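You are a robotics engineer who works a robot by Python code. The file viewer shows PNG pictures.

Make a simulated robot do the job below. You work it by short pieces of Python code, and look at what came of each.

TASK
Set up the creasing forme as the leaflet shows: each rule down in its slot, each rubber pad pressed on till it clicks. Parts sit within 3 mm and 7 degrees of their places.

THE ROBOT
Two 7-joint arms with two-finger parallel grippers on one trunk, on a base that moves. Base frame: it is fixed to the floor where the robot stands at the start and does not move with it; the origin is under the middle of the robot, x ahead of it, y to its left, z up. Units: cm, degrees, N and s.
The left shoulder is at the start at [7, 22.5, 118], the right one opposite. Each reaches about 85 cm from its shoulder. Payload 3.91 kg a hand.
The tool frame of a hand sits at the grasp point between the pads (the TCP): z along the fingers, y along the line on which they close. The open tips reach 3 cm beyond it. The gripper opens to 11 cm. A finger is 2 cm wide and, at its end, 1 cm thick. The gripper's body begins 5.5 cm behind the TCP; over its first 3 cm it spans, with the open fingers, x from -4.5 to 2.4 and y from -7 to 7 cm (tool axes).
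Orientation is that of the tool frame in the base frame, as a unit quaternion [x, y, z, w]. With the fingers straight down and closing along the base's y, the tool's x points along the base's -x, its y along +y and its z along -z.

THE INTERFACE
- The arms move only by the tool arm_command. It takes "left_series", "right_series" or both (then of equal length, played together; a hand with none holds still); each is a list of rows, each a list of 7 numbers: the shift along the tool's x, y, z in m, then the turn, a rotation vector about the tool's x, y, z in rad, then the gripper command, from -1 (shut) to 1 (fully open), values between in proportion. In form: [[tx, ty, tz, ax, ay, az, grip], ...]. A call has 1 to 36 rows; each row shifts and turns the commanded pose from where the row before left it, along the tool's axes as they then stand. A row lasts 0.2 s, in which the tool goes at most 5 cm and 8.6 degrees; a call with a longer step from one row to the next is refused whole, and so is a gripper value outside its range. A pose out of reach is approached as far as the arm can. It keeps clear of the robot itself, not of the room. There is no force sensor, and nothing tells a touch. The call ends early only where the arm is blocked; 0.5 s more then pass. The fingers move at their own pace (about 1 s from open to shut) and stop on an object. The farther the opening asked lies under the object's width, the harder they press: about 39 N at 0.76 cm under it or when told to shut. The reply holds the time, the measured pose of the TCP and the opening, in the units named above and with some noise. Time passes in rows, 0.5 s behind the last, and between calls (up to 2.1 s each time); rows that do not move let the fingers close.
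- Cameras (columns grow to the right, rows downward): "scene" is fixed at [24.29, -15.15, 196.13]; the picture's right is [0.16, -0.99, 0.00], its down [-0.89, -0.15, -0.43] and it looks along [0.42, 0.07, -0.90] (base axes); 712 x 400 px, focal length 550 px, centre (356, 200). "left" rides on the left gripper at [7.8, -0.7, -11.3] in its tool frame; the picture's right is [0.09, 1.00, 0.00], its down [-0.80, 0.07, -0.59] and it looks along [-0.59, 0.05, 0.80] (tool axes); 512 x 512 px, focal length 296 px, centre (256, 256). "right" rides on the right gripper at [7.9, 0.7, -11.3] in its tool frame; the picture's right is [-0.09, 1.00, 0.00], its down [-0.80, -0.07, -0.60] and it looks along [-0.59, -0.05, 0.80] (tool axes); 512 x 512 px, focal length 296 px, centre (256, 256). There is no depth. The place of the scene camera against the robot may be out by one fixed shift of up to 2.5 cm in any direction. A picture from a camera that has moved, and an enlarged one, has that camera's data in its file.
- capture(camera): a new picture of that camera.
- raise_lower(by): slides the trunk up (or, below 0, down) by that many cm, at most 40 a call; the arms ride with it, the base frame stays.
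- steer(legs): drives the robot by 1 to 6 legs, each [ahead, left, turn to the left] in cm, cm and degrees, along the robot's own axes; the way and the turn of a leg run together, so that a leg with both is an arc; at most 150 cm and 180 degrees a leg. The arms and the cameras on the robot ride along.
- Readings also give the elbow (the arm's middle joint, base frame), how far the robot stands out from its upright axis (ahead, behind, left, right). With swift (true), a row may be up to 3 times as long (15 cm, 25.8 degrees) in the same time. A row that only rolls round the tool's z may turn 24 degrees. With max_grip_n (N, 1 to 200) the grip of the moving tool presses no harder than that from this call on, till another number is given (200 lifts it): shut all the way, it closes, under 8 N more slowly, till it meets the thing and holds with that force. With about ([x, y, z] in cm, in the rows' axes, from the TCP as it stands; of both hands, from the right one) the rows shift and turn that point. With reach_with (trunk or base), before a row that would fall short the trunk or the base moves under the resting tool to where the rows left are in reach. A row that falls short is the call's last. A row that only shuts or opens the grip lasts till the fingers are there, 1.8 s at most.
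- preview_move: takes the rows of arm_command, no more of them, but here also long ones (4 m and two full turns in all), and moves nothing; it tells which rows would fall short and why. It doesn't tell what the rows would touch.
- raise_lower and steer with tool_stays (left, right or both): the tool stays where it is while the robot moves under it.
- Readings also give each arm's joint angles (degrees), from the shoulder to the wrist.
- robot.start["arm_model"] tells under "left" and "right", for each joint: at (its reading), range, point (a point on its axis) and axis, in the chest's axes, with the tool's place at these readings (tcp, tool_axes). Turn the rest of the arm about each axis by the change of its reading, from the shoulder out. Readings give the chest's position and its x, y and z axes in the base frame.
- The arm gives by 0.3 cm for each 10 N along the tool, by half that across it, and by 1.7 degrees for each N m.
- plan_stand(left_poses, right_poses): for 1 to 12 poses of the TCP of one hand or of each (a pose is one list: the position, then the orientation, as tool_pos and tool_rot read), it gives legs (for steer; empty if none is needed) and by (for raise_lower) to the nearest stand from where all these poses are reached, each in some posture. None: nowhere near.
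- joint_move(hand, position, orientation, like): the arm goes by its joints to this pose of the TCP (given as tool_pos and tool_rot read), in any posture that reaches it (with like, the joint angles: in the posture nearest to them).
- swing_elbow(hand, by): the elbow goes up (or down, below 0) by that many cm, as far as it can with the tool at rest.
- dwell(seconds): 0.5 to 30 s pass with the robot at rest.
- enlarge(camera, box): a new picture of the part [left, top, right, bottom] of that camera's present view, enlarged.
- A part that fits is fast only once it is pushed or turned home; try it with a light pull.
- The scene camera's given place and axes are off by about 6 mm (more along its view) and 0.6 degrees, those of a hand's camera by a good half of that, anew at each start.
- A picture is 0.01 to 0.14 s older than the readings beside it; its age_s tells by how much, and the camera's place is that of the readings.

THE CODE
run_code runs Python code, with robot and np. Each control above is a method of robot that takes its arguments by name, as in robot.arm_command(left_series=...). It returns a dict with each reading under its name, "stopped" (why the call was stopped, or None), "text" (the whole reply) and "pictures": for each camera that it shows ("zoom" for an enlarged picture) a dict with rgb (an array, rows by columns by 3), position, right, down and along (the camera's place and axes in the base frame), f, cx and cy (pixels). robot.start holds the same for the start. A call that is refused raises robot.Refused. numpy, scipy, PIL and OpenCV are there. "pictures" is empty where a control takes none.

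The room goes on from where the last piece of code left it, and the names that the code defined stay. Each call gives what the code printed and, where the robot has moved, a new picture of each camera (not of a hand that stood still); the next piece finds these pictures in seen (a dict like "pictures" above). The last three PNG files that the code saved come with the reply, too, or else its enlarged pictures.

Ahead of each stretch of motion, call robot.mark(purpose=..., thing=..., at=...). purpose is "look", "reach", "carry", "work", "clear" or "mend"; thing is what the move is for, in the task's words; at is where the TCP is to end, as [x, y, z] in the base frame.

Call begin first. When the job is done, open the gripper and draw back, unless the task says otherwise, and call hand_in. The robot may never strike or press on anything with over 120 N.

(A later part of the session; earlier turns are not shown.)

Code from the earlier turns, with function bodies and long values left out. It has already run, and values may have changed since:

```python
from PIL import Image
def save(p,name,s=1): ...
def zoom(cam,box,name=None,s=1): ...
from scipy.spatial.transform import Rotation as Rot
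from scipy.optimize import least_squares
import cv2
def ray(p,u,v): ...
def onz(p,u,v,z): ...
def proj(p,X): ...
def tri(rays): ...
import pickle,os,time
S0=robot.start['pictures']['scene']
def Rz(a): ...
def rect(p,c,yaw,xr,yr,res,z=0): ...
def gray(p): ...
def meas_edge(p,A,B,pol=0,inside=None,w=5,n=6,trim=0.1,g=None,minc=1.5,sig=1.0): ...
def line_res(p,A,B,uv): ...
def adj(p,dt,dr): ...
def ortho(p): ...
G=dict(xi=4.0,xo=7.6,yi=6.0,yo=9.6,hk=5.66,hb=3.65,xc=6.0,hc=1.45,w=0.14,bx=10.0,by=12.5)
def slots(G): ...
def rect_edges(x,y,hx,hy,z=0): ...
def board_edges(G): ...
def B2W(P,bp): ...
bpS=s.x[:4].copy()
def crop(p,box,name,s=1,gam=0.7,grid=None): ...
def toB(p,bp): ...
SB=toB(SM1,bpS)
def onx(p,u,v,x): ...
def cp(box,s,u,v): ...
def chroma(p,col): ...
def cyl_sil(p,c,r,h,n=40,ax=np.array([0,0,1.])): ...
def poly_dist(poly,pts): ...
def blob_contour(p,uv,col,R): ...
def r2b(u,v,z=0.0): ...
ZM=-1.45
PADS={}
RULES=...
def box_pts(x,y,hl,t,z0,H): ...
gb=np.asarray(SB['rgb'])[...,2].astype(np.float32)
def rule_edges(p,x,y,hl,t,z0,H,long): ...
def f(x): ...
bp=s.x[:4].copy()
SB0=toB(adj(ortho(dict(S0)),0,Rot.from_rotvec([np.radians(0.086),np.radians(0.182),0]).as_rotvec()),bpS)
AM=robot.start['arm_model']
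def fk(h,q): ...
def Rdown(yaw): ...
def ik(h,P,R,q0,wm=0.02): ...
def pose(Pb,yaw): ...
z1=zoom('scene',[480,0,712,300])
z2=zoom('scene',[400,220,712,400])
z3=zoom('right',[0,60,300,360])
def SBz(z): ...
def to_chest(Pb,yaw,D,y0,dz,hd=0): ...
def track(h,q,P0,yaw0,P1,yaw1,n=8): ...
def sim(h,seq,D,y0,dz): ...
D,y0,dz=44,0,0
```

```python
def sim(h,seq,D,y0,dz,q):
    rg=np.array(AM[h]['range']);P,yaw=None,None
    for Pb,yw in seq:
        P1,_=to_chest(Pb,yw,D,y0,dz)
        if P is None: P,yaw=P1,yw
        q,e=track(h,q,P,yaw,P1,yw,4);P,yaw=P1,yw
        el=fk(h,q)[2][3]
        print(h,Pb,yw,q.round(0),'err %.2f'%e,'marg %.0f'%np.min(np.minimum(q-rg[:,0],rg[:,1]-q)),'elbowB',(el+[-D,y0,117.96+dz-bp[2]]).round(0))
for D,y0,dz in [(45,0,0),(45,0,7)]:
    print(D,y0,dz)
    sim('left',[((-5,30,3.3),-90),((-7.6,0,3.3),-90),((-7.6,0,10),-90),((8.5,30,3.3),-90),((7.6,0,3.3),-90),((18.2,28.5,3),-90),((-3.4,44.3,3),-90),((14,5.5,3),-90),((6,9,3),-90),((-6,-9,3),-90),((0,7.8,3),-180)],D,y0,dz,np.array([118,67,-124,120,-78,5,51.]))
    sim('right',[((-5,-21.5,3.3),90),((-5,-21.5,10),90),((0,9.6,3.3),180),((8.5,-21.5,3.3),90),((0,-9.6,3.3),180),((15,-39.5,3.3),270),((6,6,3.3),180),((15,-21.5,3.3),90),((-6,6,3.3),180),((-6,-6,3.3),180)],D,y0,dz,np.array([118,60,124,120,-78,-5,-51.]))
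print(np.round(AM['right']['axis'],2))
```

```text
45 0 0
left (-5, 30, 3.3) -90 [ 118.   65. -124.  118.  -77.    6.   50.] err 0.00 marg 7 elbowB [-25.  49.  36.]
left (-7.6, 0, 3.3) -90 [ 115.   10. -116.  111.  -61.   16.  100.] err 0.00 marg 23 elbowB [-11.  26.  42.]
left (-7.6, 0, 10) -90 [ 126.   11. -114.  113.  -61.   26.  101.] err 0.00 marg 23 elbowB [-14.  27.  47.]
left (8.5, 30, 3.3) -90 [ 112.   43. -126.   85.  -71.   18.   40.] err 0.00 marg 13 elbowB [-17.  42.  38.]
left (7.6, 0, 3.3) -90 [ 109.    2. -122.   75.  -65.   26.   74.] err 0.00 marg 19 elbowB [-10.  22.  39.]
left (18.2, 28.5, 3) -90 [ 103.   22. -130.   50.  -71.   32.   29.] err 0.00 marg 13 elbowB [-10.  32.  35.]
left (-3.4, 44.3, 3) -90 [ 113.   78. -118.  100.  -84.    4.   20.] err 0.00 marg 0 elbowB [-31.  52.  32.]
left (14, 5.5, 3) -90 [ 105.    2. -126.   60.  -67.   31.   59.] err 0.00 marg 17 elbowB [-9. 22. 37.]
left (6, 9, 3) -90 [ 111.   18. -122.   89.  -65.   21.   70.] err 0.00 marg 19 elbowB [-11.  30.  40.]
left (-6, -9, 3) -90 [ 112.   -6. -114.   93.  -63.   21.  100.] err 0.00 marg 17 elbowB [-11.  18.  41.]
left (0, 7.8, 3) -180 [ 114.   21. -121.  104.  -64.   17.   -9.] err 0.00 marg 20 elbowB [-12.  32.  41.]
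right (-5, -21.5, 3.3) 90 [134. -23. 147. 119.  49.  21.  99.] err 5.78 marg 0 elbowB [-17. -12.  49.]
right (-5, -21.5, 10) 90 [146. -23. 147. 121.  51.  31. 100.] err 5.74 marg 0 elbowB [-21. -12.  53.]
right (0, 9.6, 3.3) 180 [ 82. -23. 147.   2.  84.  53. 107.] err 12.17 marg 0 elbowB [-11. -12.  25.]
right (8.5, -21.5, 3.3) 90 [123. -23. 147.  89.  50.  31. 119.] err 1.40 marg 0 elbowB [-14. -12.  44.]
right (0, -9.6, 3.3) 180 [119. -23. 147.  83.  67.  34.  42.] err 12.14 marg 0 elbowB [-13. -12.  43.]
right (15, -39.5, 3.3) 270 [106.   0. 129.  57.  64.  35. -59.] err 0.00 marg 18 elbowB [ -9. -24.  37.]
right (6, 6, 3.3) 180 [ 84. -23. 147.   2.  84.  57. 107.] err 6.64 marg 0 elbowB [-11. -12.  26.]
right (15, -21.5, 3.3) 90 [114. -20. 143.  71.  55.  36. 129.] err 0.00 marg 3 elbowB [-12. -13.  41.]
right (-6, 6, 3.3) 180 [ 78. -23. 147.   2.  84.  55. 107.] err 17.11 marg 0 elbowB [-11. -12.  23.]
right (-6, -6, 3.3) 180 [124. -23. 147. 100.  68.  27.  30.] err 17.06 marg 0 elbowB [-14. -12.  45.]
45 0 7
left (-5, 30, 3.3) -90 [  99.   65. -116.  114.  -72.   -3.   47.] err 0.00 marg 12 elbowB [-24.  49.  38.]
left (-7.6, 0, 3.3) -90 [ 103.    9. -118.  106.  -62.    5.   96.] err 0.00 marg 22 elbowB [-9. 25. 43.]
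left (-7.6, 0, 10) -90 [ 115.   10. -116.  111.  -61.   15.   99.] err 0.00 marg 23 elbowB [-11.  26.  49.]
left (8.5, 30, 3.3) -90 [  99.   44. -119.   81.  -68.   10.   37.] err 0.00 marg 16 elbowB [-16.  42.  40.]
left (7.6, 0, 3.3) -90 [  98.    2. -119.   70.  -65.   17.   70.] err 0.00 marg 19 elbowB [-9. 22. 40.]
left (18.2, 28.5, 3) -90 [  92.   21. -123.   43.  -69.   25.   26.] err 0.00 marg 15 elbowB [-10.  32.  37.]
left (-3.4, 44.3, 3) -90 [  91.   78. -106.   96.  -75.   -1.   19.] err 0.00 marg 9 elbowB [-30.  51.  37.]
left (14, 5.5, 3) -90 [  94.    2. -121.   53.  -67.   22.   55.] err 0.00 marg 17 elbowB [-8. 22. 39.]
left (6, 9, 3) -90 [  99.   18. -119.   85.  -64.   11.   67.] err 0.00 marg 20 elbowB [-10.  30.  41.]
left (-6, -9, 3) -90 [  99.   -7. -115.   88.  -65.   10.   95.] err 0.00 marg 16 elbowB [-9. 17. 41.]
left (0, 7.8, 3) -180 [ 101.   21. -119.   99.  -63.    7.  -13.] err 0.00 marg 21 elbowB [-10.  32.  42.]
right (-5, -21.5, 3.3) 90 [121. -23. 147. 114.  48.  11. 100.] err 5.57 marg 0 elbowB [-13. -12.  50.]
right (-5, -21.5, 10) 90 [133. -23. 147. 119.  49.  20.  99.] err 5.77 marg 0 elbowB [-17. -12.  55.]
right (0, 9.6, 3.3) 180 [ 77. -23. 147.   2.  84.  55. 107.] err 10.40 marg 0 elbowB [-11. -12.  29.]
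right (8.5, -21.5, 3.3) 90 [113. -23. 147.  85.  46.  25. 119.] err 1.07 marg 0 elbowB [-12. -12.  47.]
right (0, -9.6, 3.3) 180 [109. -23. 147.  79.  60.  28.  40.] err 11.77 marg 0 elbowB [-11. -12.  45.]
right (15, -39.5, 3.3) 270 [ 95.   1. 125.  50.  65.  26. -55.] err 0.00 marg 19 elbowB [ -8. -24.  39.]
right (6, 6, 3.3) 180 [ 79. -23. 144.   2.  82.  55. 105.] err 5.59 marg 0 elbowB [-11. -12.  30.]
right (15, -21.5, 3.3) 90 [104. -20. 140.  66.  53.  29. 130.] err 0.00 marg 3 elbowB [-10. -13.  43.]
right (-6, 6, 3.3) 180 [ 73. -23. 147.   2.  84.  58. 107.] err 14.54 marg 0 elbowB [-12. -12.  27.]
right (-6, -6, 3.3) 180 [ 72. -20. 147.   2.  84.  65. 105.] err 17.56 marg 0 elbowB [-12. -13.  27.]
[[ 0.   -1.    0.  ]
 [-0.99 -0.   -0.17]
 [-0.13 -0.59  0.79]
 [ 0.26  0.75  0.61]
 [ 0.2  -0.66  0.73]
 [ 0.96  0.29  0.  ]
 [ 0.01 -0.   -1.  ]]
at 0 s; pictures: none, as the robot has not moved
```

```python
for D,y0,dz in [(45,0,7)]:
    sim('right',[((-5,-21.5,3.3),90),((-5,-21.5,10),90),((0,9.6,3.3),180),((8.5,-21.5,3.3),90),((0,-9.6,3.3),180),((15,-39.5,3.3),270),((6,6,3.3),180),((15,-21.5,3.3),90),((-6,6,3.3),180),((-6,-6,3.3),180),((-10,-27,20),90)],D,y0,dz,np.array([100,60,-116,114,-72,0,47.]))
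for P,yw in [((36,-30,-7),90),((36,-26,-10),90),((38,-28,-12),90)]:
    q,e=ik('right',np.array(P,float),Rdown(yw),np.array([110,50,-116,114,-72,0,47.]));print(P,q.round(0),e)
print(robot.start['left_joint angles'])
```

```text
right (-5, -21.5, 3.3) 90 [ 101.   51. -119.  116.  -69.   -2.   63.] err 0.00 marg 15 elbowB [-18. -45.  40.]
right (-5, -21.5, 10) 90 [ 117.   51. -124.  121.  -71.    8.   67.] err 0.00 marg 13 elbowB [-20. -44.  45.]
right (0, 9.6, 3.3) 180 [  98.  -10. -116.   74.  -66.   15.   -5.] err 0.00 marg 13 elbowB [ -9. -16.  40.]
right (8.5, -21.5, 3.3) 90 [  99.   34. -120.   83.  -67.   11.   49.] err 0.00 marg 17 elbowB [-13. -38.  40.]
right (0, -9.6, 3.3) 180 [ 102.   24. -120.  101.  -64.    6.  -15.] err 0.00 marg 20 elbowB [-11. -33.  42.]
right (15, -39.5, 3.3) 270 [  98.   34. -134.   51.  -62.   29. -158.] err 0.00 marg 13 elbowB [-13. -38.  40.]
right (6, 6, 3.3) 180 [  97.   -7. -118.   64.  -66.   18.  -16.] err 0.00 marg 16 elbowB [ -9. -17.  40.]
right (15, -21.5, 3.3) 90 [  96.   23. -121.   61.  -67.   18.   40.] err 0.00 marg 17 elbowB [-10. -32.  39.]
right (-6, 6, 3.3) 180 [ 101.   -2. -116.   94.  -63.    9.    6.] err 0.00 marg 21 elbowB [ -9. -20.  42.]
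right (-6, -6, 3.3) 180 [ 103.   20. -119.  110.  -63.    3.   -2.] err 0.00 marg 21 elbowB [-10. -31.  43.]
right (-10, -27, 20) 90 [ 144.   65. -130.  132.  -84.   22.   61.] err 0.00 marg 0 elbowB [-29. -49.  48.]
(36, -30, -7) [ 170.   53. -147.  123.  -84.   41.   49.] 0.4602401187580983
(36, -26, -10) [ 157.   56. -134.  127.  -84.   36.   59.] 0.00037596622428937666
(38, -28, -12) [ 153.   57. -136.  123.  -84.   31.   54.] 0.00033843437780583797
[146.4, 22.3, -142.8, 76.5, -83.7, 53.7, 122.2]
at 0 s; pictures: none, as the robot has not moved
```

```python
LOG=[]
def rd(r,hs=('left','right')):
    global last
    last=r;LOG.append({k:v for k,v in r.items() if k not in('pictures','text')})
    print('t',r['time_s'],'stopped',r['stopped'],'base',r.get('robot x, y, heading'),'chest',r.get('chest position'))
    for h in hs:
        if h+'_tool_pos' in r: print(h,r[h+'_tool_pos'],r[h+'_tool_rot'],r[h+'_opening'],r[h+'_joint angles'])
robot.mark(purpose='reach',thing='rules beside the forme',at=[53.5,25.8,123])
rd(robot.raise_lower(by=6))
q,e=ik('right',np.array([39,-26,-13.]),Rdown(90),np.array([130,50,-126,120,-75,20,55.]));print(q.round(0),e)
tgt=[39.4,-26,111]
robot.mark(purpose='reach',thing='brass rules',at=tgt)
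rd(robot.joint_move(hand='right',position=tgt,orientation=list(Rot.from_matrix(Rdown(90)).as_quat()),like=[float(a) for a in q]))
print(last['text'])
```

```text
t 1.3 stopped None base [0.27, 0.31, 0.0] chest [0.38, -0.13, 123.9]
left [53.51, 25.81, 122.79] [0.001, 1.0, 0.001, -0.001] 10.99 [146.3, 22.4, -142.6, 76.6, -83.8, 53.6, 122.3]
right [34.28, -49.6, 115.63] [0.0, 1.0, 0.002, -0.003] 11.03 [9.3, 143.4, -20.9, 109.6, -62.0, 46.7, 106.8]
[ 149.   54. -133.  122.  -81.   30.   58.] 0.0002566238158801628
t 7.4 stopped None base [0.27, 0.31, 0.0] chest [0.49, -0.05, 124.11]
left [53.55, 25.78, 122.81] [0.0, 1.0, 0.001, -0.001] 10.99 [146.4, 22.4, -142.6, 76.6, -83.9, 53.6, 122.2]
right [39.38, -26.11, 110.98] [-0.706, 0.708, 0.003, -0.001] 11.03 [153.4, 52.0, -138.1, 123.6, -76.9, 32.5, 59.7]
time_s: 7.4
left_tool_pos: [53.55, 25.78, 122.81]
left_tool_rot: [0.0, 1.0, 0.001, -0.001]
left_opening: 10.99
left_joint angles: [146.4, 22.4, -142.6, 76.6, -83.9, 53.6, 122.2]
left_elbow: [24.1, 32.78, 146.86]
right_tool_pos: [39.38, -26.11, 110.98]
right_tool_rot: [-0.706, 0.708, 0.003, -0.001]
right_opening: 11.03
right_joint angles: [153.4, 52.0, -138.1, 123.6, -76.9, 32.5, 59.7]
right_elbow: [17.14, -45.51, 140.91]
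trunk travel left (down, up): [-73.5, 20.5]
robot x, y, heading: [0.27, 0.31, 0.0]
stands out: [58.7, 26.5, 40.7, 53.2]
chest position: [0.49, -0.05, 124.11]
chest axes: [[1.0, 0.0, -0.0039], [0.0, 1.0, 0.0004], [0.0039, -0.0004, 1.0]]
at 7 s; pictures: scene, right, left
```

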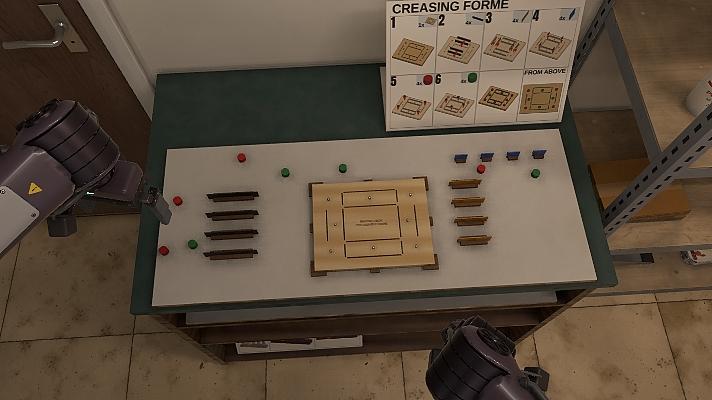

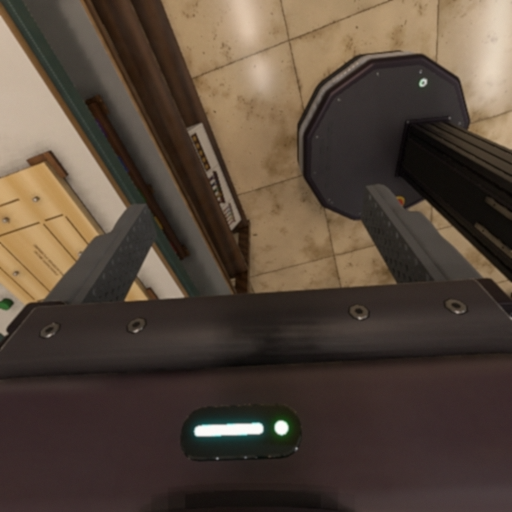

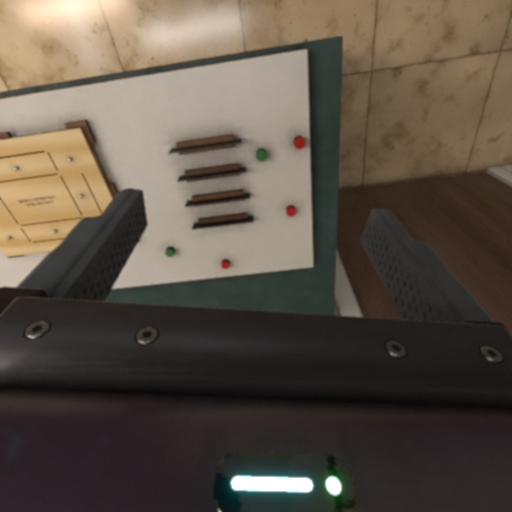

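```python
VIEWS=[]
def hand_mosaic(h,K=3.0,box=(0,0,512,340)):
    sz=int(512/K);ov=6
    def starts(a,b):
        n=max(1,int(np.ceil((b-a-ov)/(sz-ov))));return [int(round(x)) for x in np.linspace(a,max(a,b-sz),n)]
    W,H=int(512*K),int(box[3]*K);mos=np.zeros((H,W,3),np.float32);wt=np.zeros((H,W),np.float32);fM=296.1*K;ps=[]
    for v0 in starts(box[1],box[3]):
        for u0 in starts(box[0],box[2]):
            z=robot.enlarge(camera=h,box=[u0,v0,u0+sz,v0+sz])['pictures']['zoom'];s=fM/z['f'];ps.append(z['position'])
            A=np.array([[s,0,256*K-s*z['cx']+0.5*s-0.5],[0,s,256*K-s*z['cy']+0.5*s-0.5]])
            w=np.zeros((512,512),np.float32);w[3:-3,3:-3]=1;w=cv2.GaussianBlur(w,(0,0),2)*w
            im=cv2.warpAffine(z['rgb'].astype(np.float32),A,(W,H),flags=cv2.INTER_CUBIC);ww=cv2.warpAffine(w,A,(W,H))
            mos+=im*ww[...,None];wt+=ww
    mos/=np.maximum(wt,1e-6)[...,None]
    p={k:z[k] for k in ('position','right','down','along')};p.update(f=fM,cx=256*K,cy=256*K,rgb=np.clip(mos,0,255).astype(np.uint8),K=K,h=h,empty=wt<0.5)
    ortho(p);p['tool']=np.array(last[h+'_tool_pos']);p['quat']=np.array(last[h+'_tool_rot']);p['opening']=last[h+'_opening'];p['t']=last['time_s']
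    return p
t=time.time();vL=hand_mosaic('left');print(time.time()-t);vR=hand_mosaic('right')
for v in (vL,vR):
    R=Rot.from_quat(v['quat']).as_matrix();print(v['position'],R.T@(v['position']-v['tool']),R.T@v['along'],R.T@v['right'])
for h in('left','right'):
    v=robot.start['pictures'][h];R=Rot.from_quat(robot.start[h+'_tool_rot']).as_matrix();print(R.T@(v['position']-robot.start[h+'_tool_pos']),R.T@v['along'],R.T@v['right'])
save(vL,'vL.png');save(vR,'vR.png')
```

```text
12.552277088165283
[ 45.8   25.14 134.22] [  7.77280573  -0.61719427 -11.39573439] [-0.59221736  0.05215681  0.80408847] [8.85687955e-02 9.96069868e-01 6.22008301e-04]
[ 38.73 -33.9  122.24] [  7.76001919   0.69176291 -11.27819872] [-0.59087743 -0.05296158  0.80502108] [-8.98274986e-02  9.95957255e-01 -4.09388995e-04]
[  7.85        -0.72783852 -11.08147784] [-0.5897      0.0516881   0.80600499] [8.76000000e-02 9.96101608e-01 1.92201608e-04]
[  7.9650098    0.8550098  -11.23489996] [-0.59451403 -0.05481403  0.80221554] [-0.08900126  0.99599874  0.00212799]
at 7 s; pictures: vL.png, vR.png
```

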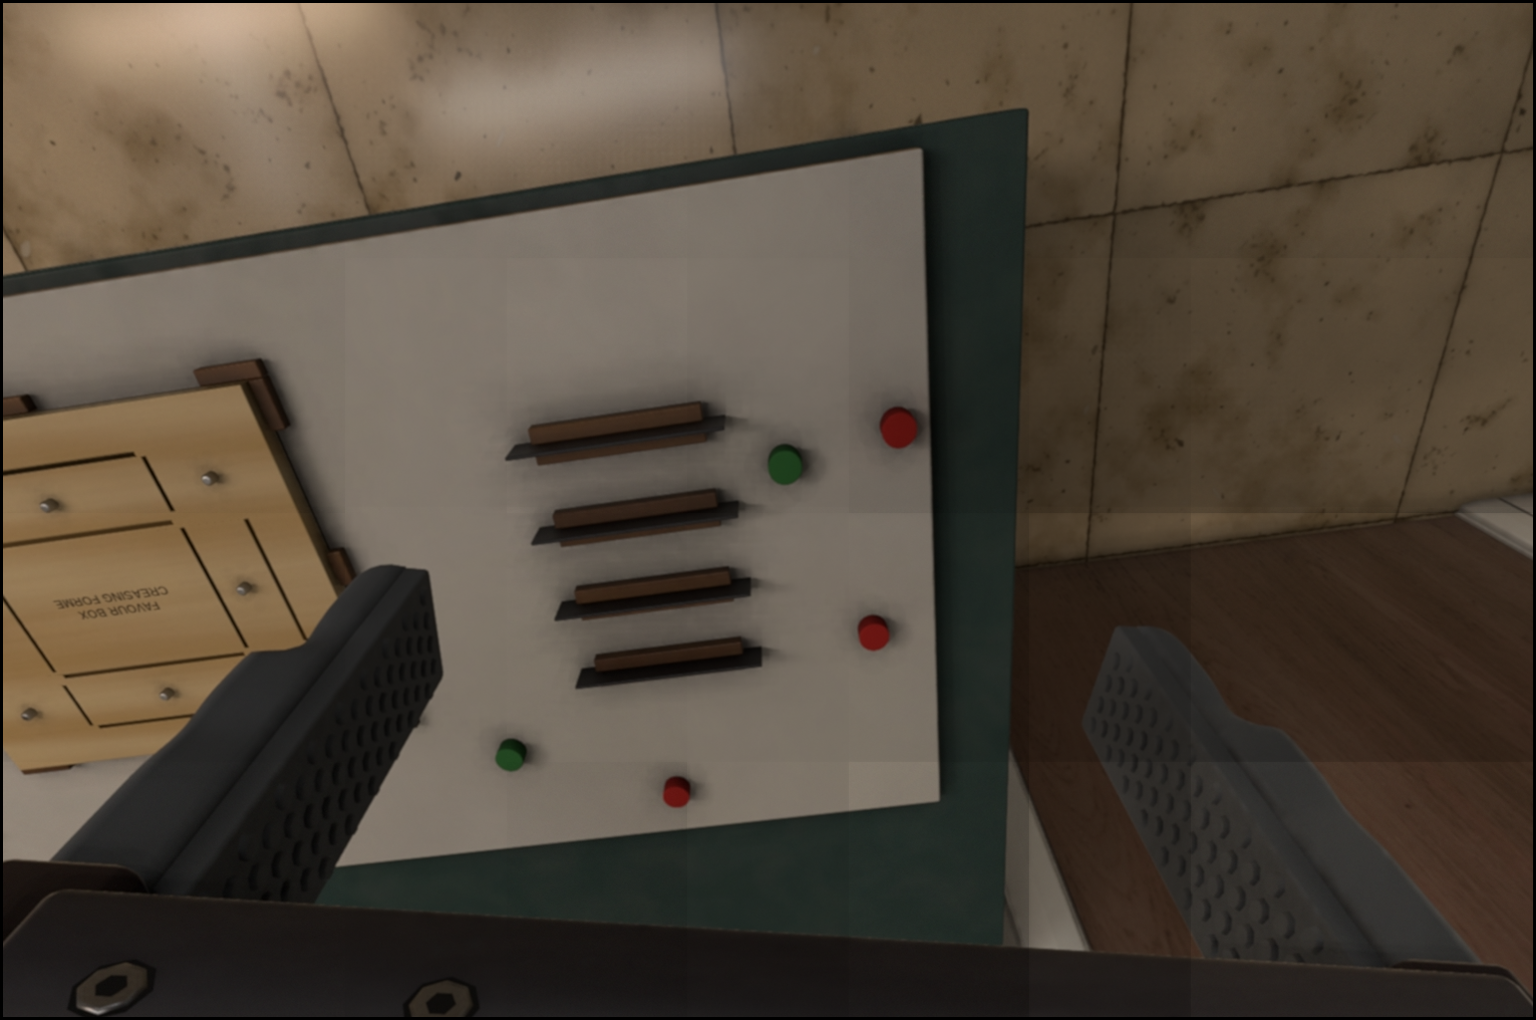

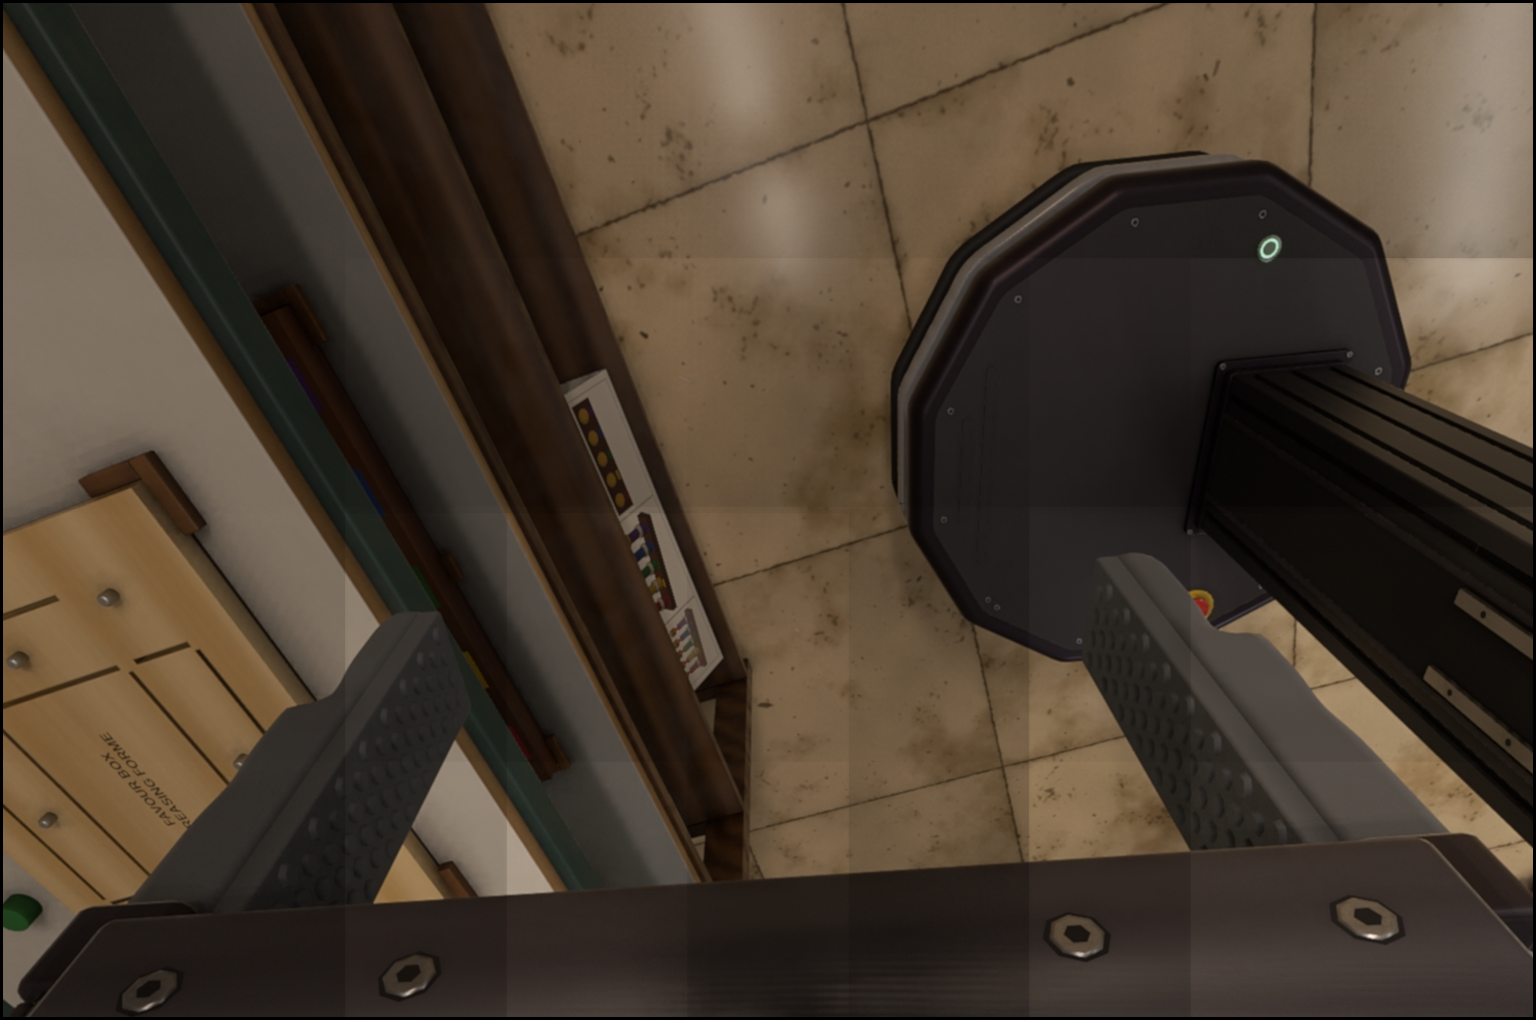

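```python
# mat outline and holder cheeks from the scene mosaic
for n,A,B in [('matL',[-14,45.5,ZM],[-6,45.5,ZM]),('matL2',[12,45.5,ZM],[20,45.5,ZM]),('matfar',[21,10,ZM],[21,40,ZM]),('matfront',[-15.6,-30,ZM],[-15.6,40,ZM])]:
    m=meas_edge(SB,A,B,0,None,w=25,n=4);print(n,[onz(SB,*a[0],ZM).round(2)[:2].tolist() for a in m])
for k in('k0','k3','b0','b3','c0','c3'):
    x,y,hl=RULES[k];hh=hl*0.8
    o=[]
    m=meas_edge(SB,[x-0.9,y-hh,ZM],[x-0.9,y+hh,ZM],-1,np.array([1,0,0]),w=4,n=2,g=gb);o.append(('front',[round(onz(SB,*a[0],ZM)[0]-x,3) for a in m]))
    m=meas_edge(SB,[x+0.9,y-hh,ZM+.8],[x+0.9,y+hh,ZM+.8],-1,np.array([-1,0,0]),w=3,n=2,g=gb);o.append(('back',[round(onz(SB,*a[0],ZM+.8)[0]-x,3) for a in m]))
    s_=np.sign(y)
    m=meas_edge(SB,[x-0.85,y+s_*hh,ZM+.8],[x-0.3,y+s_*hh,ZM+.8],-1,np.array([0,-s_,0]),w=4,n=1,g=gb);o.append(('out',[round(onz(SB,*a[0],ZM+.8)[1]-y,3) for a in m]))
    m=meas_edge(SB,[x-0.85,y-s_*hh,ZM],[x-0.3,y-s_*hh,ZM],-1,np.array([0,s_,0]),w=4,n=1,g=gb);o.append(('in',[round(onz(SB,*a[0],ZM)[1]-y,3) for a in m]))
    print(k,o)
# fingers
def nominal(h):
    s=1 if h=='left' else -1
    return ortho(dict(position=np.array([7.83,-0.7*s,-11.27]),right=np.array([0.0885*s,0.996,0]),down=np.array([-0.802,0.0712*s,-0.593]),along=np.array([-0.591,0.0525*s,0.805]),f=296.1*3,cx=768,cy=768))
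for h,v in(('left',vL),('right',vR)):
    c=nominal(h);o=v['opening']/2
    print(h,proj(c,[[1,-o,3],[-1,-o,3],[1,o,3],[-1,o,3]]).round(1).tolist())
crop(vL,(300,540,500,760),'f1.png',4,0.5);crop(vL,(1040,590,1240,810),'f2.png',4,0.8)
```

```text
matL [[-12.33, 45.94], [-10.73, 45.94], [-9.13, 45.94], [-7.53, 45.94]]
matL2 [[13.67, 45.95], [15.27, 45.95], [16.87, 45.95], [18.47, 45.95]]
matfar [[21.91, 16.03], [21.9, 22.05], [21.9, 28.07], [21.9, 34.08]]
matfront [[-15.01, -16.04], [-15.01, -2.0], [-15.01, 12.03], [-15.01, 26.06]]
k0 [('front', [np.float64(-0.938), np.float64(-0.937)]), ('back', [np.float64(0.939), np.float64(0.938)]), ('out', [np.float64(4.525)]), ('in', [np.float64(-4.462)])]
k3 [('front', [np.float64(-0.936), np.float64(-0.937)]), ('back', [np.float64(0.946), np.float64(0.944)]), ('out', [np.float64(4.535)]), ('in', [np.float64(-4.46)])]
b0 [('front', [np.float64(-0.926), np.float64(-0.927)]), ('back', [np.float64(0.95), np.float64(0.95)]), ('out', [np.float64(-2.882)]), ('in', [np.float64(2.871)])]
b3 [('front', [np.float64(-0.916), np.float64(-0.918)]), ('back', [np.float64(0.957), np.float64(0.955)]), ('out', [np.float64(-2.881)]), ('in', [np.float64(2.869)])]
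c0 [('front', [np.float64(-0.917), np.float64(-0.917)]), ('back', [np.float64(0.984), np.float64(0.981)]), ('out', [np.float64(-1.12)]), ('in', [np.float64(1.108)])]
c3 [('front', [np.float64(-0.911), np.float64(-0.914)]), ('back', [np.float64(0.982), np.float64(0.978)]), ('out', [np.float64(-1.136)]), ('in', [np.float64(1.093)])]
left [[455.0, 574.4], [468.0, 674.9], [1080.0, 625.3], [1049.1, 718.9]]
right [[454.9, 625.4], [485.9, 718.9], [1082.1, 574.3], [1069.1, 674.8]]
at 7 s; pictures: f1.png, f2.png
```

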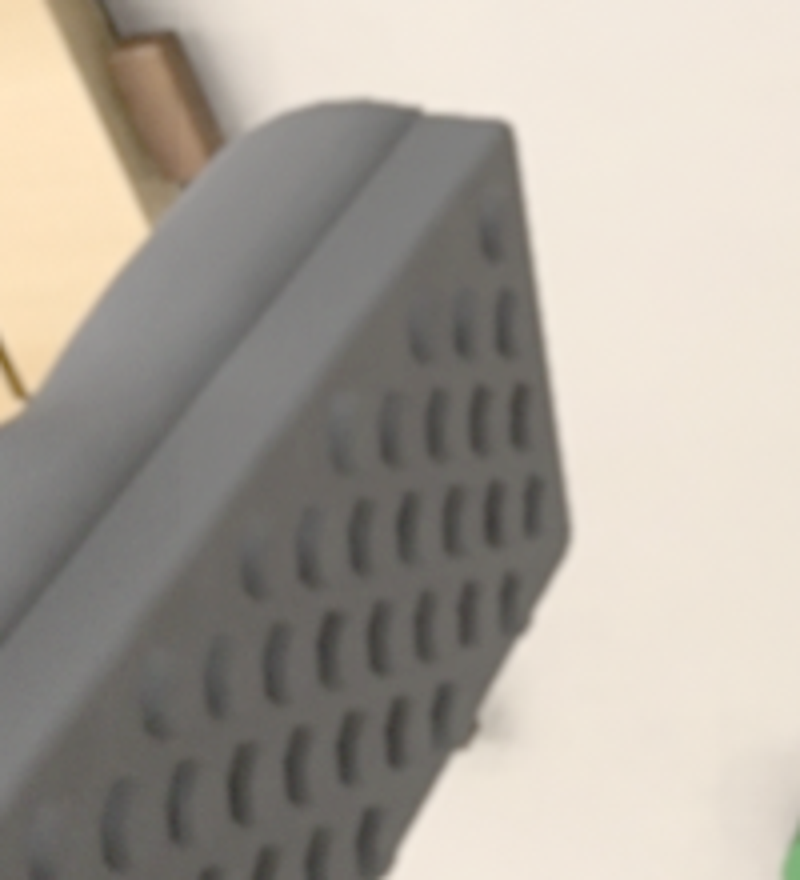

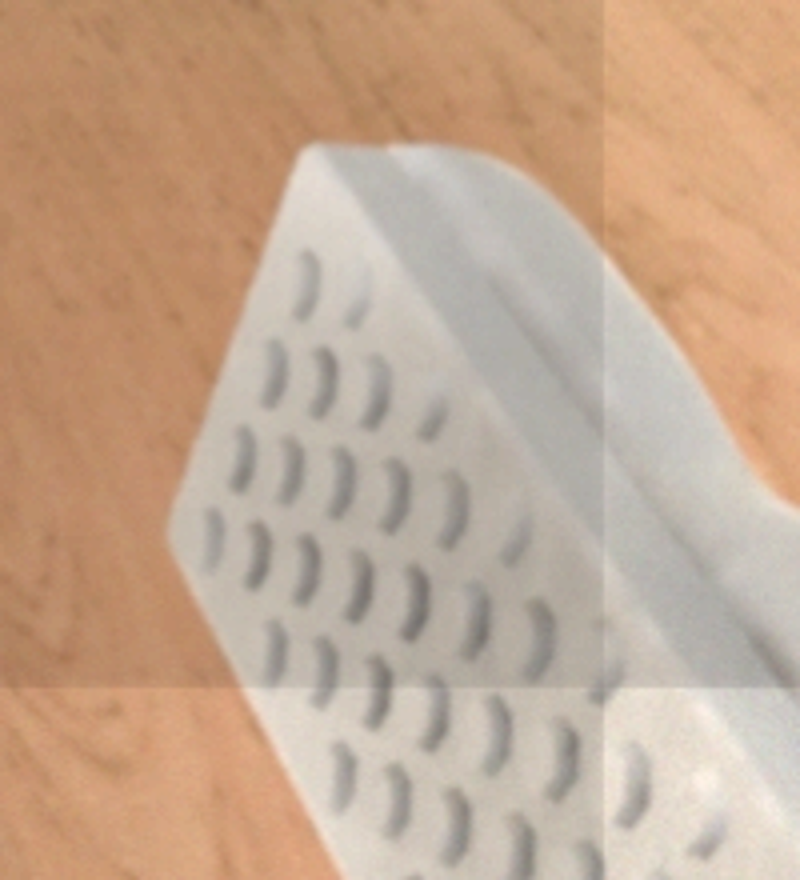

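```python
HL={'k':5.565,'b':3.56,'c':1.365};RH=2.2;PH=1.2;PR=0.9
RULES={k:(v[0]+(0.005 if k[0]=='k' else 0.015 if k[0]=='b' else 0.035),v[1]+(0.012 if k[0]=='k' else -0.012),HL[k[0]]) for k,v in RULES.items()} if abs(RULES['k0'][0]+5)<1e-6 else RULES
PINS={'R0':(-6,9),'R1':(6,9),'R2':(-6,-9),'R3':(6,-9),'G0':(-5.8,0),'G1':(5.8,0),'G2':(0,7.8),'G3':(0,-7.8)}
STATE=dict(inholder=set(RULES),onmat=set(PADS),filled=set(),padon=set());SD=1.2
def boxes():
    Bx=[('board',np.array([0,0,ZM/2]),np.array([10,12.5,-ZM/2]))]
    for sx in(-1,1):
        for sy in(-1,1): Bx.append(('cleat',np.array([sx*9.2,sy*11.7,-1.0]),np.array([1.7,1.7,0.45])))
        Bx.append(('cleat',np.array([sx*10.4,0,-1.0]),np.array([.45,1.05,.45])));Bx.append(('cleat',np.array([0,sx*12.9,-1.0]),np.array([1.05,.45,.45])))
    for k,(x,y,hl) in RULES.items():
        hh={'k':4.48,'b':2.88,'c':1.12}[k[0]]
        for s in(-1,1): Bx.append(('h'+k,np.array([x+s*0.535,y,ZM+0.4]),np.array([0.405,hh,0.4])))
        if k in STATE['inholder']: Bx.append(('r'+k,np.array([x,y,ZM+RH/2]),np.array([0.1,hl,RH/2])))
    for k in STATE['onmat']: Bx.append(('p'+k,np.r_[PADS[k],ZM+PH/2],np.array([PR,PR,PH/2])))
    for k,v in PINS.items(): Bx.append(('pin',np.r_[v,0.6 if k in STATE['padon'] else 0.4],np.array([PR,PR,.6] if k in STATE['padon'] else [.32,.32,.4])))
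    for k,s in slots(G).items():
        if k in STATE['filled']: Bx.append(('in'+k,np.array([s[0],s[1],0.55]),np.array([s[2],s[3],0.55])))
    return Bx
def cast(o,P,Bx,skip=None):
    C=np.array([b[1] for b in Bx]);H=np.array([b[2] for b in Bx]);d=(P-o);d=np.where(np.abs(d)<1e-9,1e-9,d)
    t1=(C-H-o)[None]/d[:,None];t2=(C+H-o)[None]/d[:,None]
    tn=np.minimum(t1,t2).max(-1);tf=np.maximum(t1,t2).min(-1);t=np.where((tn<tf)&(tf>0),tn,np.inf)
    if skip is not None: t[:,skip]=np.inf
    return t.min(1),t.argmin(1)
def model_segments(p,seg=0.8):
    o=p['position'];Bx=boxes();S=[]
    def add(name,A,B,ins,pol,ch,matbg,trim,skip=None,wt=1.0):
        L=np.linalg.norm(B-A);u=(B-A)/L;n=max(1,int((L-2*trim)/seg));ts=np.linspace(trim,L-trim,n+1)
        for a,b in zip(ts[:-1],ts[1:]): S.append((name,A+u*a,A+u*b,ins,pol,ch,matbg,skip,wt))
    for (k,j),(A,B,ins,pol) in board_edges(G).items():
        if k in STATE['filled']: continue
        add('%s.%d'%(k,j),A,B,ins,pol,1 if k!='B' else 2,False,0.07 if np.linalg.norm(A-B)<1 else 0.2,wt=1.0 if k!='B' else 0.4)
    for j,(A,B,ins) in enumerate(rect_edges(3.445,0,18.455,45.94,ZM)):
        if j!=2: add('mat%d'%j,A,B,ins,1,0,False,2,wt=0.25)
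    for bi,(nm,c,h) in enumerate(Bx):
        if nm[0]=='h' or nm[0]=='r':
            for ax in range(3):
                a1,a2=[a for a in range(3) if a!=ax]
                for s1 in(-1,1):
                    for s2 in(-1,1):
                        m=c.copy();m[a1]+=s1*h[a1];m[a2]+=s2*h[a2]
                        if ((o[a1]-m[a1])*s1>0)!=((o[a2]-m[a2])*s2>0):
                            e=np.zeros(3);e[ax]=h[ax];ins=np.zeros(3);ins[a1]=-s1;ins[a2]=-s2
                            if h[ax]>0.3: add(nm,m-e,m+e,ins/1.414,-1,0 if nm[:2]=='rc' else 2,True,0.15,None,0.6 if nm[0]=='h' else 0.4)
        if nm[0]=='p' and nm!='pin':
            for a in np.radians(np.arange(0,360,20)):
                n=np.array([np.cos(a),np.sin(a),0]);t=np.array([-n[1],n[0],0]);m=c+n*PR;vis=(o-m)@n/np.linalg.norm(o-m)
                if abs(vis)<0.03: continue
                m[2]=ZM if vis>0 else ZM+PH
                S.append((nm,m-t*0.1,m+t*0.1,-n,-1,2,True,bi,0.6))
    return S,Bx
def finger_mask(h,cam,opening,shape,extra=None):
    m=np.zeros(shape,np.uint8);K=cam['f']/296.1
    def hull(P):
        cv2.fillConvexPoly(m,cv2.convexHull(proj(cam,P).astype(np.int32)),1)
    for s in(-1,1):
        o=opening/2
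        hull(np.array([[x,s*y,z] for x in(-1.15,1.15) for y in(o-.1,o+1.3) for z in(3.1,-1)]))
        hull(np.array([[x,s*y,z] for x in(-1.3,1.3) for y in(o-.1,o+2.1) for z in(0.3,-6)]))
    if extra is not None:
        for P in extra: hull(P)
    a,b=((282,322) if h=='left' else (305,272))
    cv2.fillConvexPoly(m,(np.array([[0,a-3],[512,b-3],[512,512],[0,512]])*K).astype(np.int32),1)
    return cv2.dilate(m,np.ones((int(3*K)|1,int(3*K)|1),np.uint8))>0
def measure_model(p,w,seg=0.8,use=None):
    S,Bx=model_segments(p,seg);o=p['position'];out=[]
    ch=p.setdefault('_ch',[np.ascontiguousarray(p['rgb'][...,i]).astype(np.float32) for i in range(3)])
    for nm,A,B,ins,pol,c,matbg,skip,wt in S:
        if use is not None and not use(nm): continue
        M=(A+B)/2;dep=(M-o)@p['along']
        if dep<3: continue
        uv=proj(p,M)
        if not(0<uv[0]<p['rgb'].shape[1] and 0<uv[1]<p['rgb'].shape[0]): continue
        v=(M-o)/np.linalg.norm(M-o);nn=np.cross(v,B-A);nl=np.linalg.norm(nn)
        if nl<1e-3: continue
        nn/=nl
        if nn@ins<0: nn=-nn
        px=dep/p['f']
        if matbg:
            Q=np.array([q-nn*px*d for q in(A,M,B) for d in(1.5,w+3)]);t,_=cast(o,Q,Bx,skip)
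            if np.isfinite(t).any(): continue
        else:
            Q=np.array([q+nn*px*d for q in(A,M,B) for d in(-w-2,0,w+2)]);t,_=cast(o,Q,Bx,0)
            if (t<(1.0 if nm[0]!='B' else 0.999)).any(): continue
            if nm[:3]=='mat' and np.isfinite(cast(o,Q,Bx)[0]).any(): continue
        m=meas_edge(p,A,B,pol,nn,w=w,n=1,trim=0,g=ch[c],minc=1.2,sig=1.2)
        if m: out.append((nm,A,B,m[0][0],wt))
    return out
def seg_res(p,ob):
    A=np.array([x[1] for x in ob]);B=np.array([x[2] for x in ob]);uv=np.array([x[3] for x in ob]);o=p['position'];N=np.cross(A-o,B-o)
    n0,n1,n2=N@p['right'],N@p['down'],N@p['along']
    return (n0*(uv[:,0]-p['cx'])+n1*(uv[:,1]-p['cy'])+n2*p['f'])/np.hypot(n0,n1)
def localize(p,ws=(14,8,4,3),use=None,pri=(1.0,1.0),verbose=True):
    p0=dict(p)
    for w in ws:
        ob=measure_model(p,w,use=use);wt=np.array([x[4] for x in ob]);dp0=p['position']-p0['position']
        def f(x):
            q=adj(p,x[:3],x[3:]);dr=Rot.from_matrix(camR(q)@camR(p0).T).as_rotvec()
            return np.r_[seg_res(q,ob)*wt,(dp0+x[:3])/pri[0]*.5,np.degrees(dr)/pri[1]*.5]
        s=least_squares(f,np.zeros(6),loss='cauchy',f_scale=max(0.5,w/5),x_scale=[1,1,1,.03,.03,.03]);p=adj(p,s.x[:3],s.x[3:])
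    p['ob']=ob;r=seg_res(p,ob);p['cov']=np.linalg.inv(s.jac.T@s.jac)*0.25
    if verbose: print('loc n=%d med|r|=%.2f moved'%(len(ob),np.median(np.abs(r))),(p['position']-p0['position']).round(3),np.degrees(Rot.from_matrix(camR(p)@camR(p0).T).as_rotvec()).round(2),'sd',np.sqrt(np.diag(p['cov']))[:3].round(3))
    return p
def camR(p): return np.array([p['right'],p['down'],p['along']]).T
def overlay(p,name,gam=0.7,box=None,s=1):
    a=p['rgb'].astype(float);a=(255*(a/np.percentile(a,99.8)).clip(0,1)**gam).astype(np.uint8).copy()
    if 'mask' in p:
        e=cv2.morphologyEx(p['mask'].astype(np.uint8),cv2.MORPH_GRADIENT,np.ones((2,2),np.uint8))>0;a[e]=(255,0,255)
    if 'ob' in p:
        r=seg_res(p,p['ob'])
        for x,rr in zip(p['ob'],r):
            A,B=proj(p,x[1])-.5,proj(p,x[2])-.5;cv2.line(a,tuple((A*16).astype(int)),tuple((B*16).astype(int)),(0,255,255) if abs(rr)<1.2 else (255,0,0),1,cv2.LINE_AA,4)
    if box: a=a[box[1]:box[3],box[0]:box[2]]
    Image.fromarray(a).resize((int(a.shape[1]*s),int(a.shape[0]*s)),Image.BICUBIC).save(name)
CAM={h:nominal(h) for h in('left','right')}
def finger_fit(h,uv,opening):
    o=opening/2;P=np.array([[1,-o,3],[-1,-o,3],[1,o,3],[-1,o,3]]);c=nominal(h)
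    s=least_squares(lambda x:np.r_[(proj(adj(c,x[:3],x[3:]),P)-uv).ravel(),x[:3]/0.3,np.degrees(x[3:])/0.25],np.zeros(6));print(h,s.x[:3].round(2),np.degrees(s.x[3:]).round(2),s.fun[:8].round(1));return adj(c,s.x[:3],s.x[3:])
FUV={'left':np.array([[428.5,570],[443,676],[1116.5,626],[1082,724.]]),'right':np.array([[442,613],[471.5,708],[1097,558],[1083,662.]])}
for h in CAM: CAM[h]=finger_fit(h,FUV[h],11.0)
def predict(v,cam=None):
    cam=cam or CAM[v['h']];R=Rz(-bp[3])@Rot.from_quat(v['quat']).as_matrix();t=Rz(-bp[3])@(v['tool']-bp[:3]);q=dict(v)
    q['position']=t+R@cam['position'];q['f']=cam['f']*v['K']/3
    for k in('right','down','along'): q[k]=R@cam[k]
    return q
for v in(vL,vR):
    v['mask']=finger_mask(v['h'],CAM[v['h']],11,v['rgb'].shape[:2])|v['empty']
pL=localize(predict(vL),ws=(20,14,8,4,3));overlay(pL,'o1.png')
pR=localize(predict(vR),ws=(20,14,8,4,3));overlay(pR,'o2.png')
```

```text
left [-0.64 -0.02  1.3 ] [ 0.03 -0.18  0.03] [-0.4 -2.1  1.6  2.3  0.4 -2.  -1.6  2.1]
right [-0.5  -0.06  0.53] [-0.04 -0.14 -0.02] [-1.5 -1.9  2.4  1.8  0.  -1.  -0.8  1.3]
loc n=456 med|r|=0.29 moved [-0.457  0.285  1.121] [0.35 0.22 0.14] sd [0.05  0.036 0.034]
loc n=114 med|r|=0.23 moved [-0.415  0.353  0.911] [ 0.   -0.11  0.05] sd [0.054 0.116 0.123]
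at 7 s; pictures: o1.png, o2.png
```

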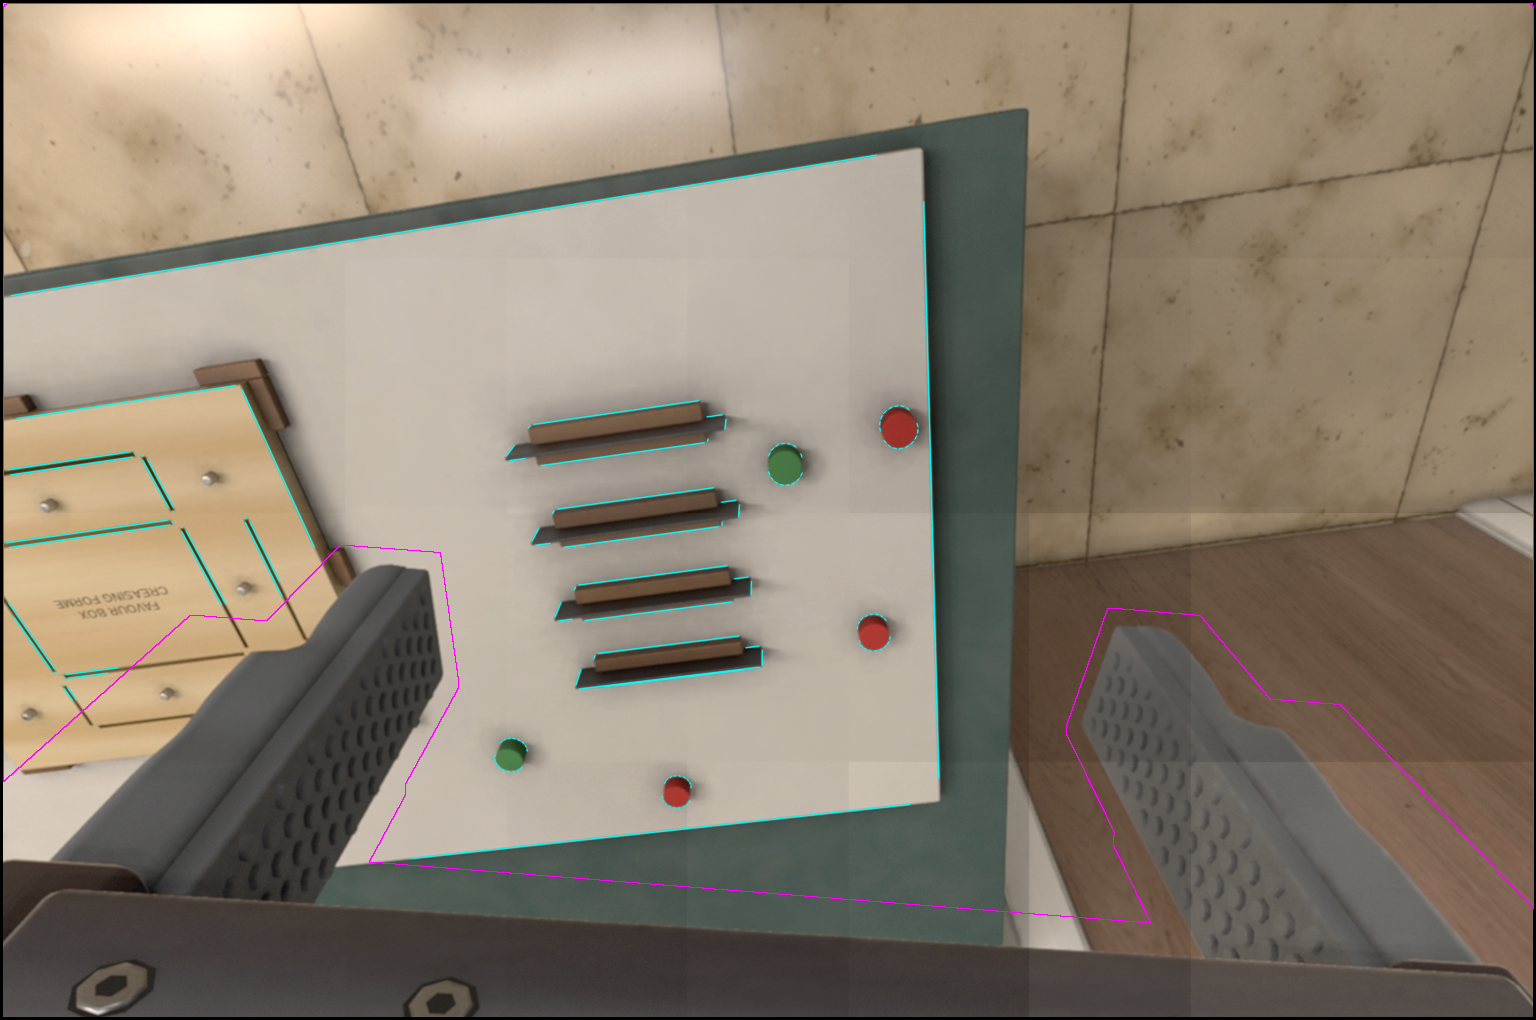

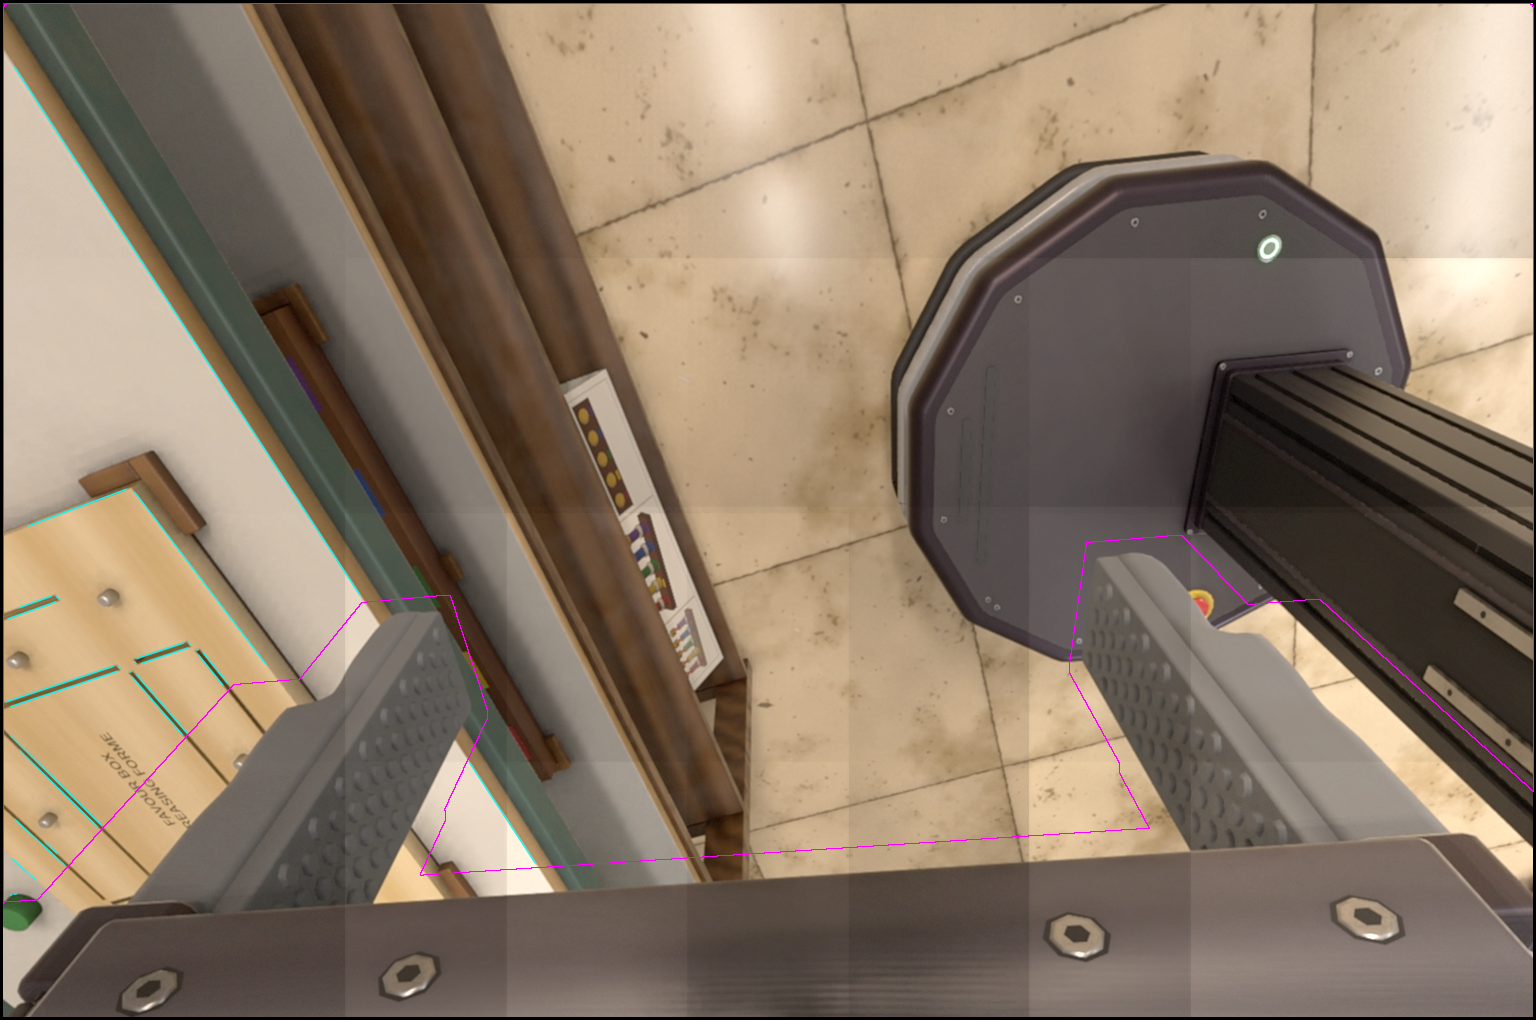

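```python
def fit_f(p):
    ob=p['ob'];wt=np.array([x[4] for x in ob])
    def f(x):
        q=adj(p,x[:3],x[3:6]);q['f']=p['f']*(1+x[6]);return seg_res(q,ob)*wt
    s=least_squares(f,np.zeros(7),loss='cauchy',f_scale=.6,x_scale=[1,1,1,.03,.03,.03,.03]);return s.x.round(4),np.sqrt(np.diag(np.linalg.inv(s.jac.T@s.jac))*.2)[6].round(4)
print(fit_f(pL))
def slim(p): return {k:v for k,v in p.items() if k not in('_ch','_g')}
VIEWS+= [slim(pL),slim(pR)]
bp[:3]-=Rz(bp[3])@np.array([-0.44,0.31,1.02]);print(bp)
T=bp[:2]-45*np.array([np.cos(np.radians(12.85)),np.sin(np.radians(12.85))]);th=np.radians(12.85)
V=np.array([[np.sin(th),-(1-np.cos(th))],[1-np.cos(th),np.sin(th)]])/th;al=np.linalg.solve(V,T);print(T,al)
robot.mark(purpose='reach',thing='black rules',at=list(np.r_[T,0]+Rz(12.85)@np.array([53.5,25.8,122.8])))
rd(robot.steer(legs=[[round(al[0],1),round(al[1],1),12.85]]))
```

```text
(array([ 0.016 , -0.0079, -0.0165,  0.0001,  0.    ,  0.    , -0.0006]), np.float64(0.0024))
[71.63808986 -9.26934596 86.84106863 12.85      ]
[ 27.76508582 -19.27731858] [ 25.48689956 -22.30995262]
t 10.3 stopped None base [27.76, -19.2, 13.3] chest [28.34, -19.08, 124.12]
left [74.06, 18.49, 122.87] [-0.116, 0.993, 0.001, -0.001] 10.99 [146.4, 22.4, -142.6, 76.7, -83.9, 53.6, 122.3]
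right [72.28, -35.17, 111.07] [0.783, -0.622, -0.001, 0.001] 11.03 [153.5, 52.0, -138.0, 123.8, -77.0, 32.3, 59.9]
at 10 s; pictures: scene, right, left
```

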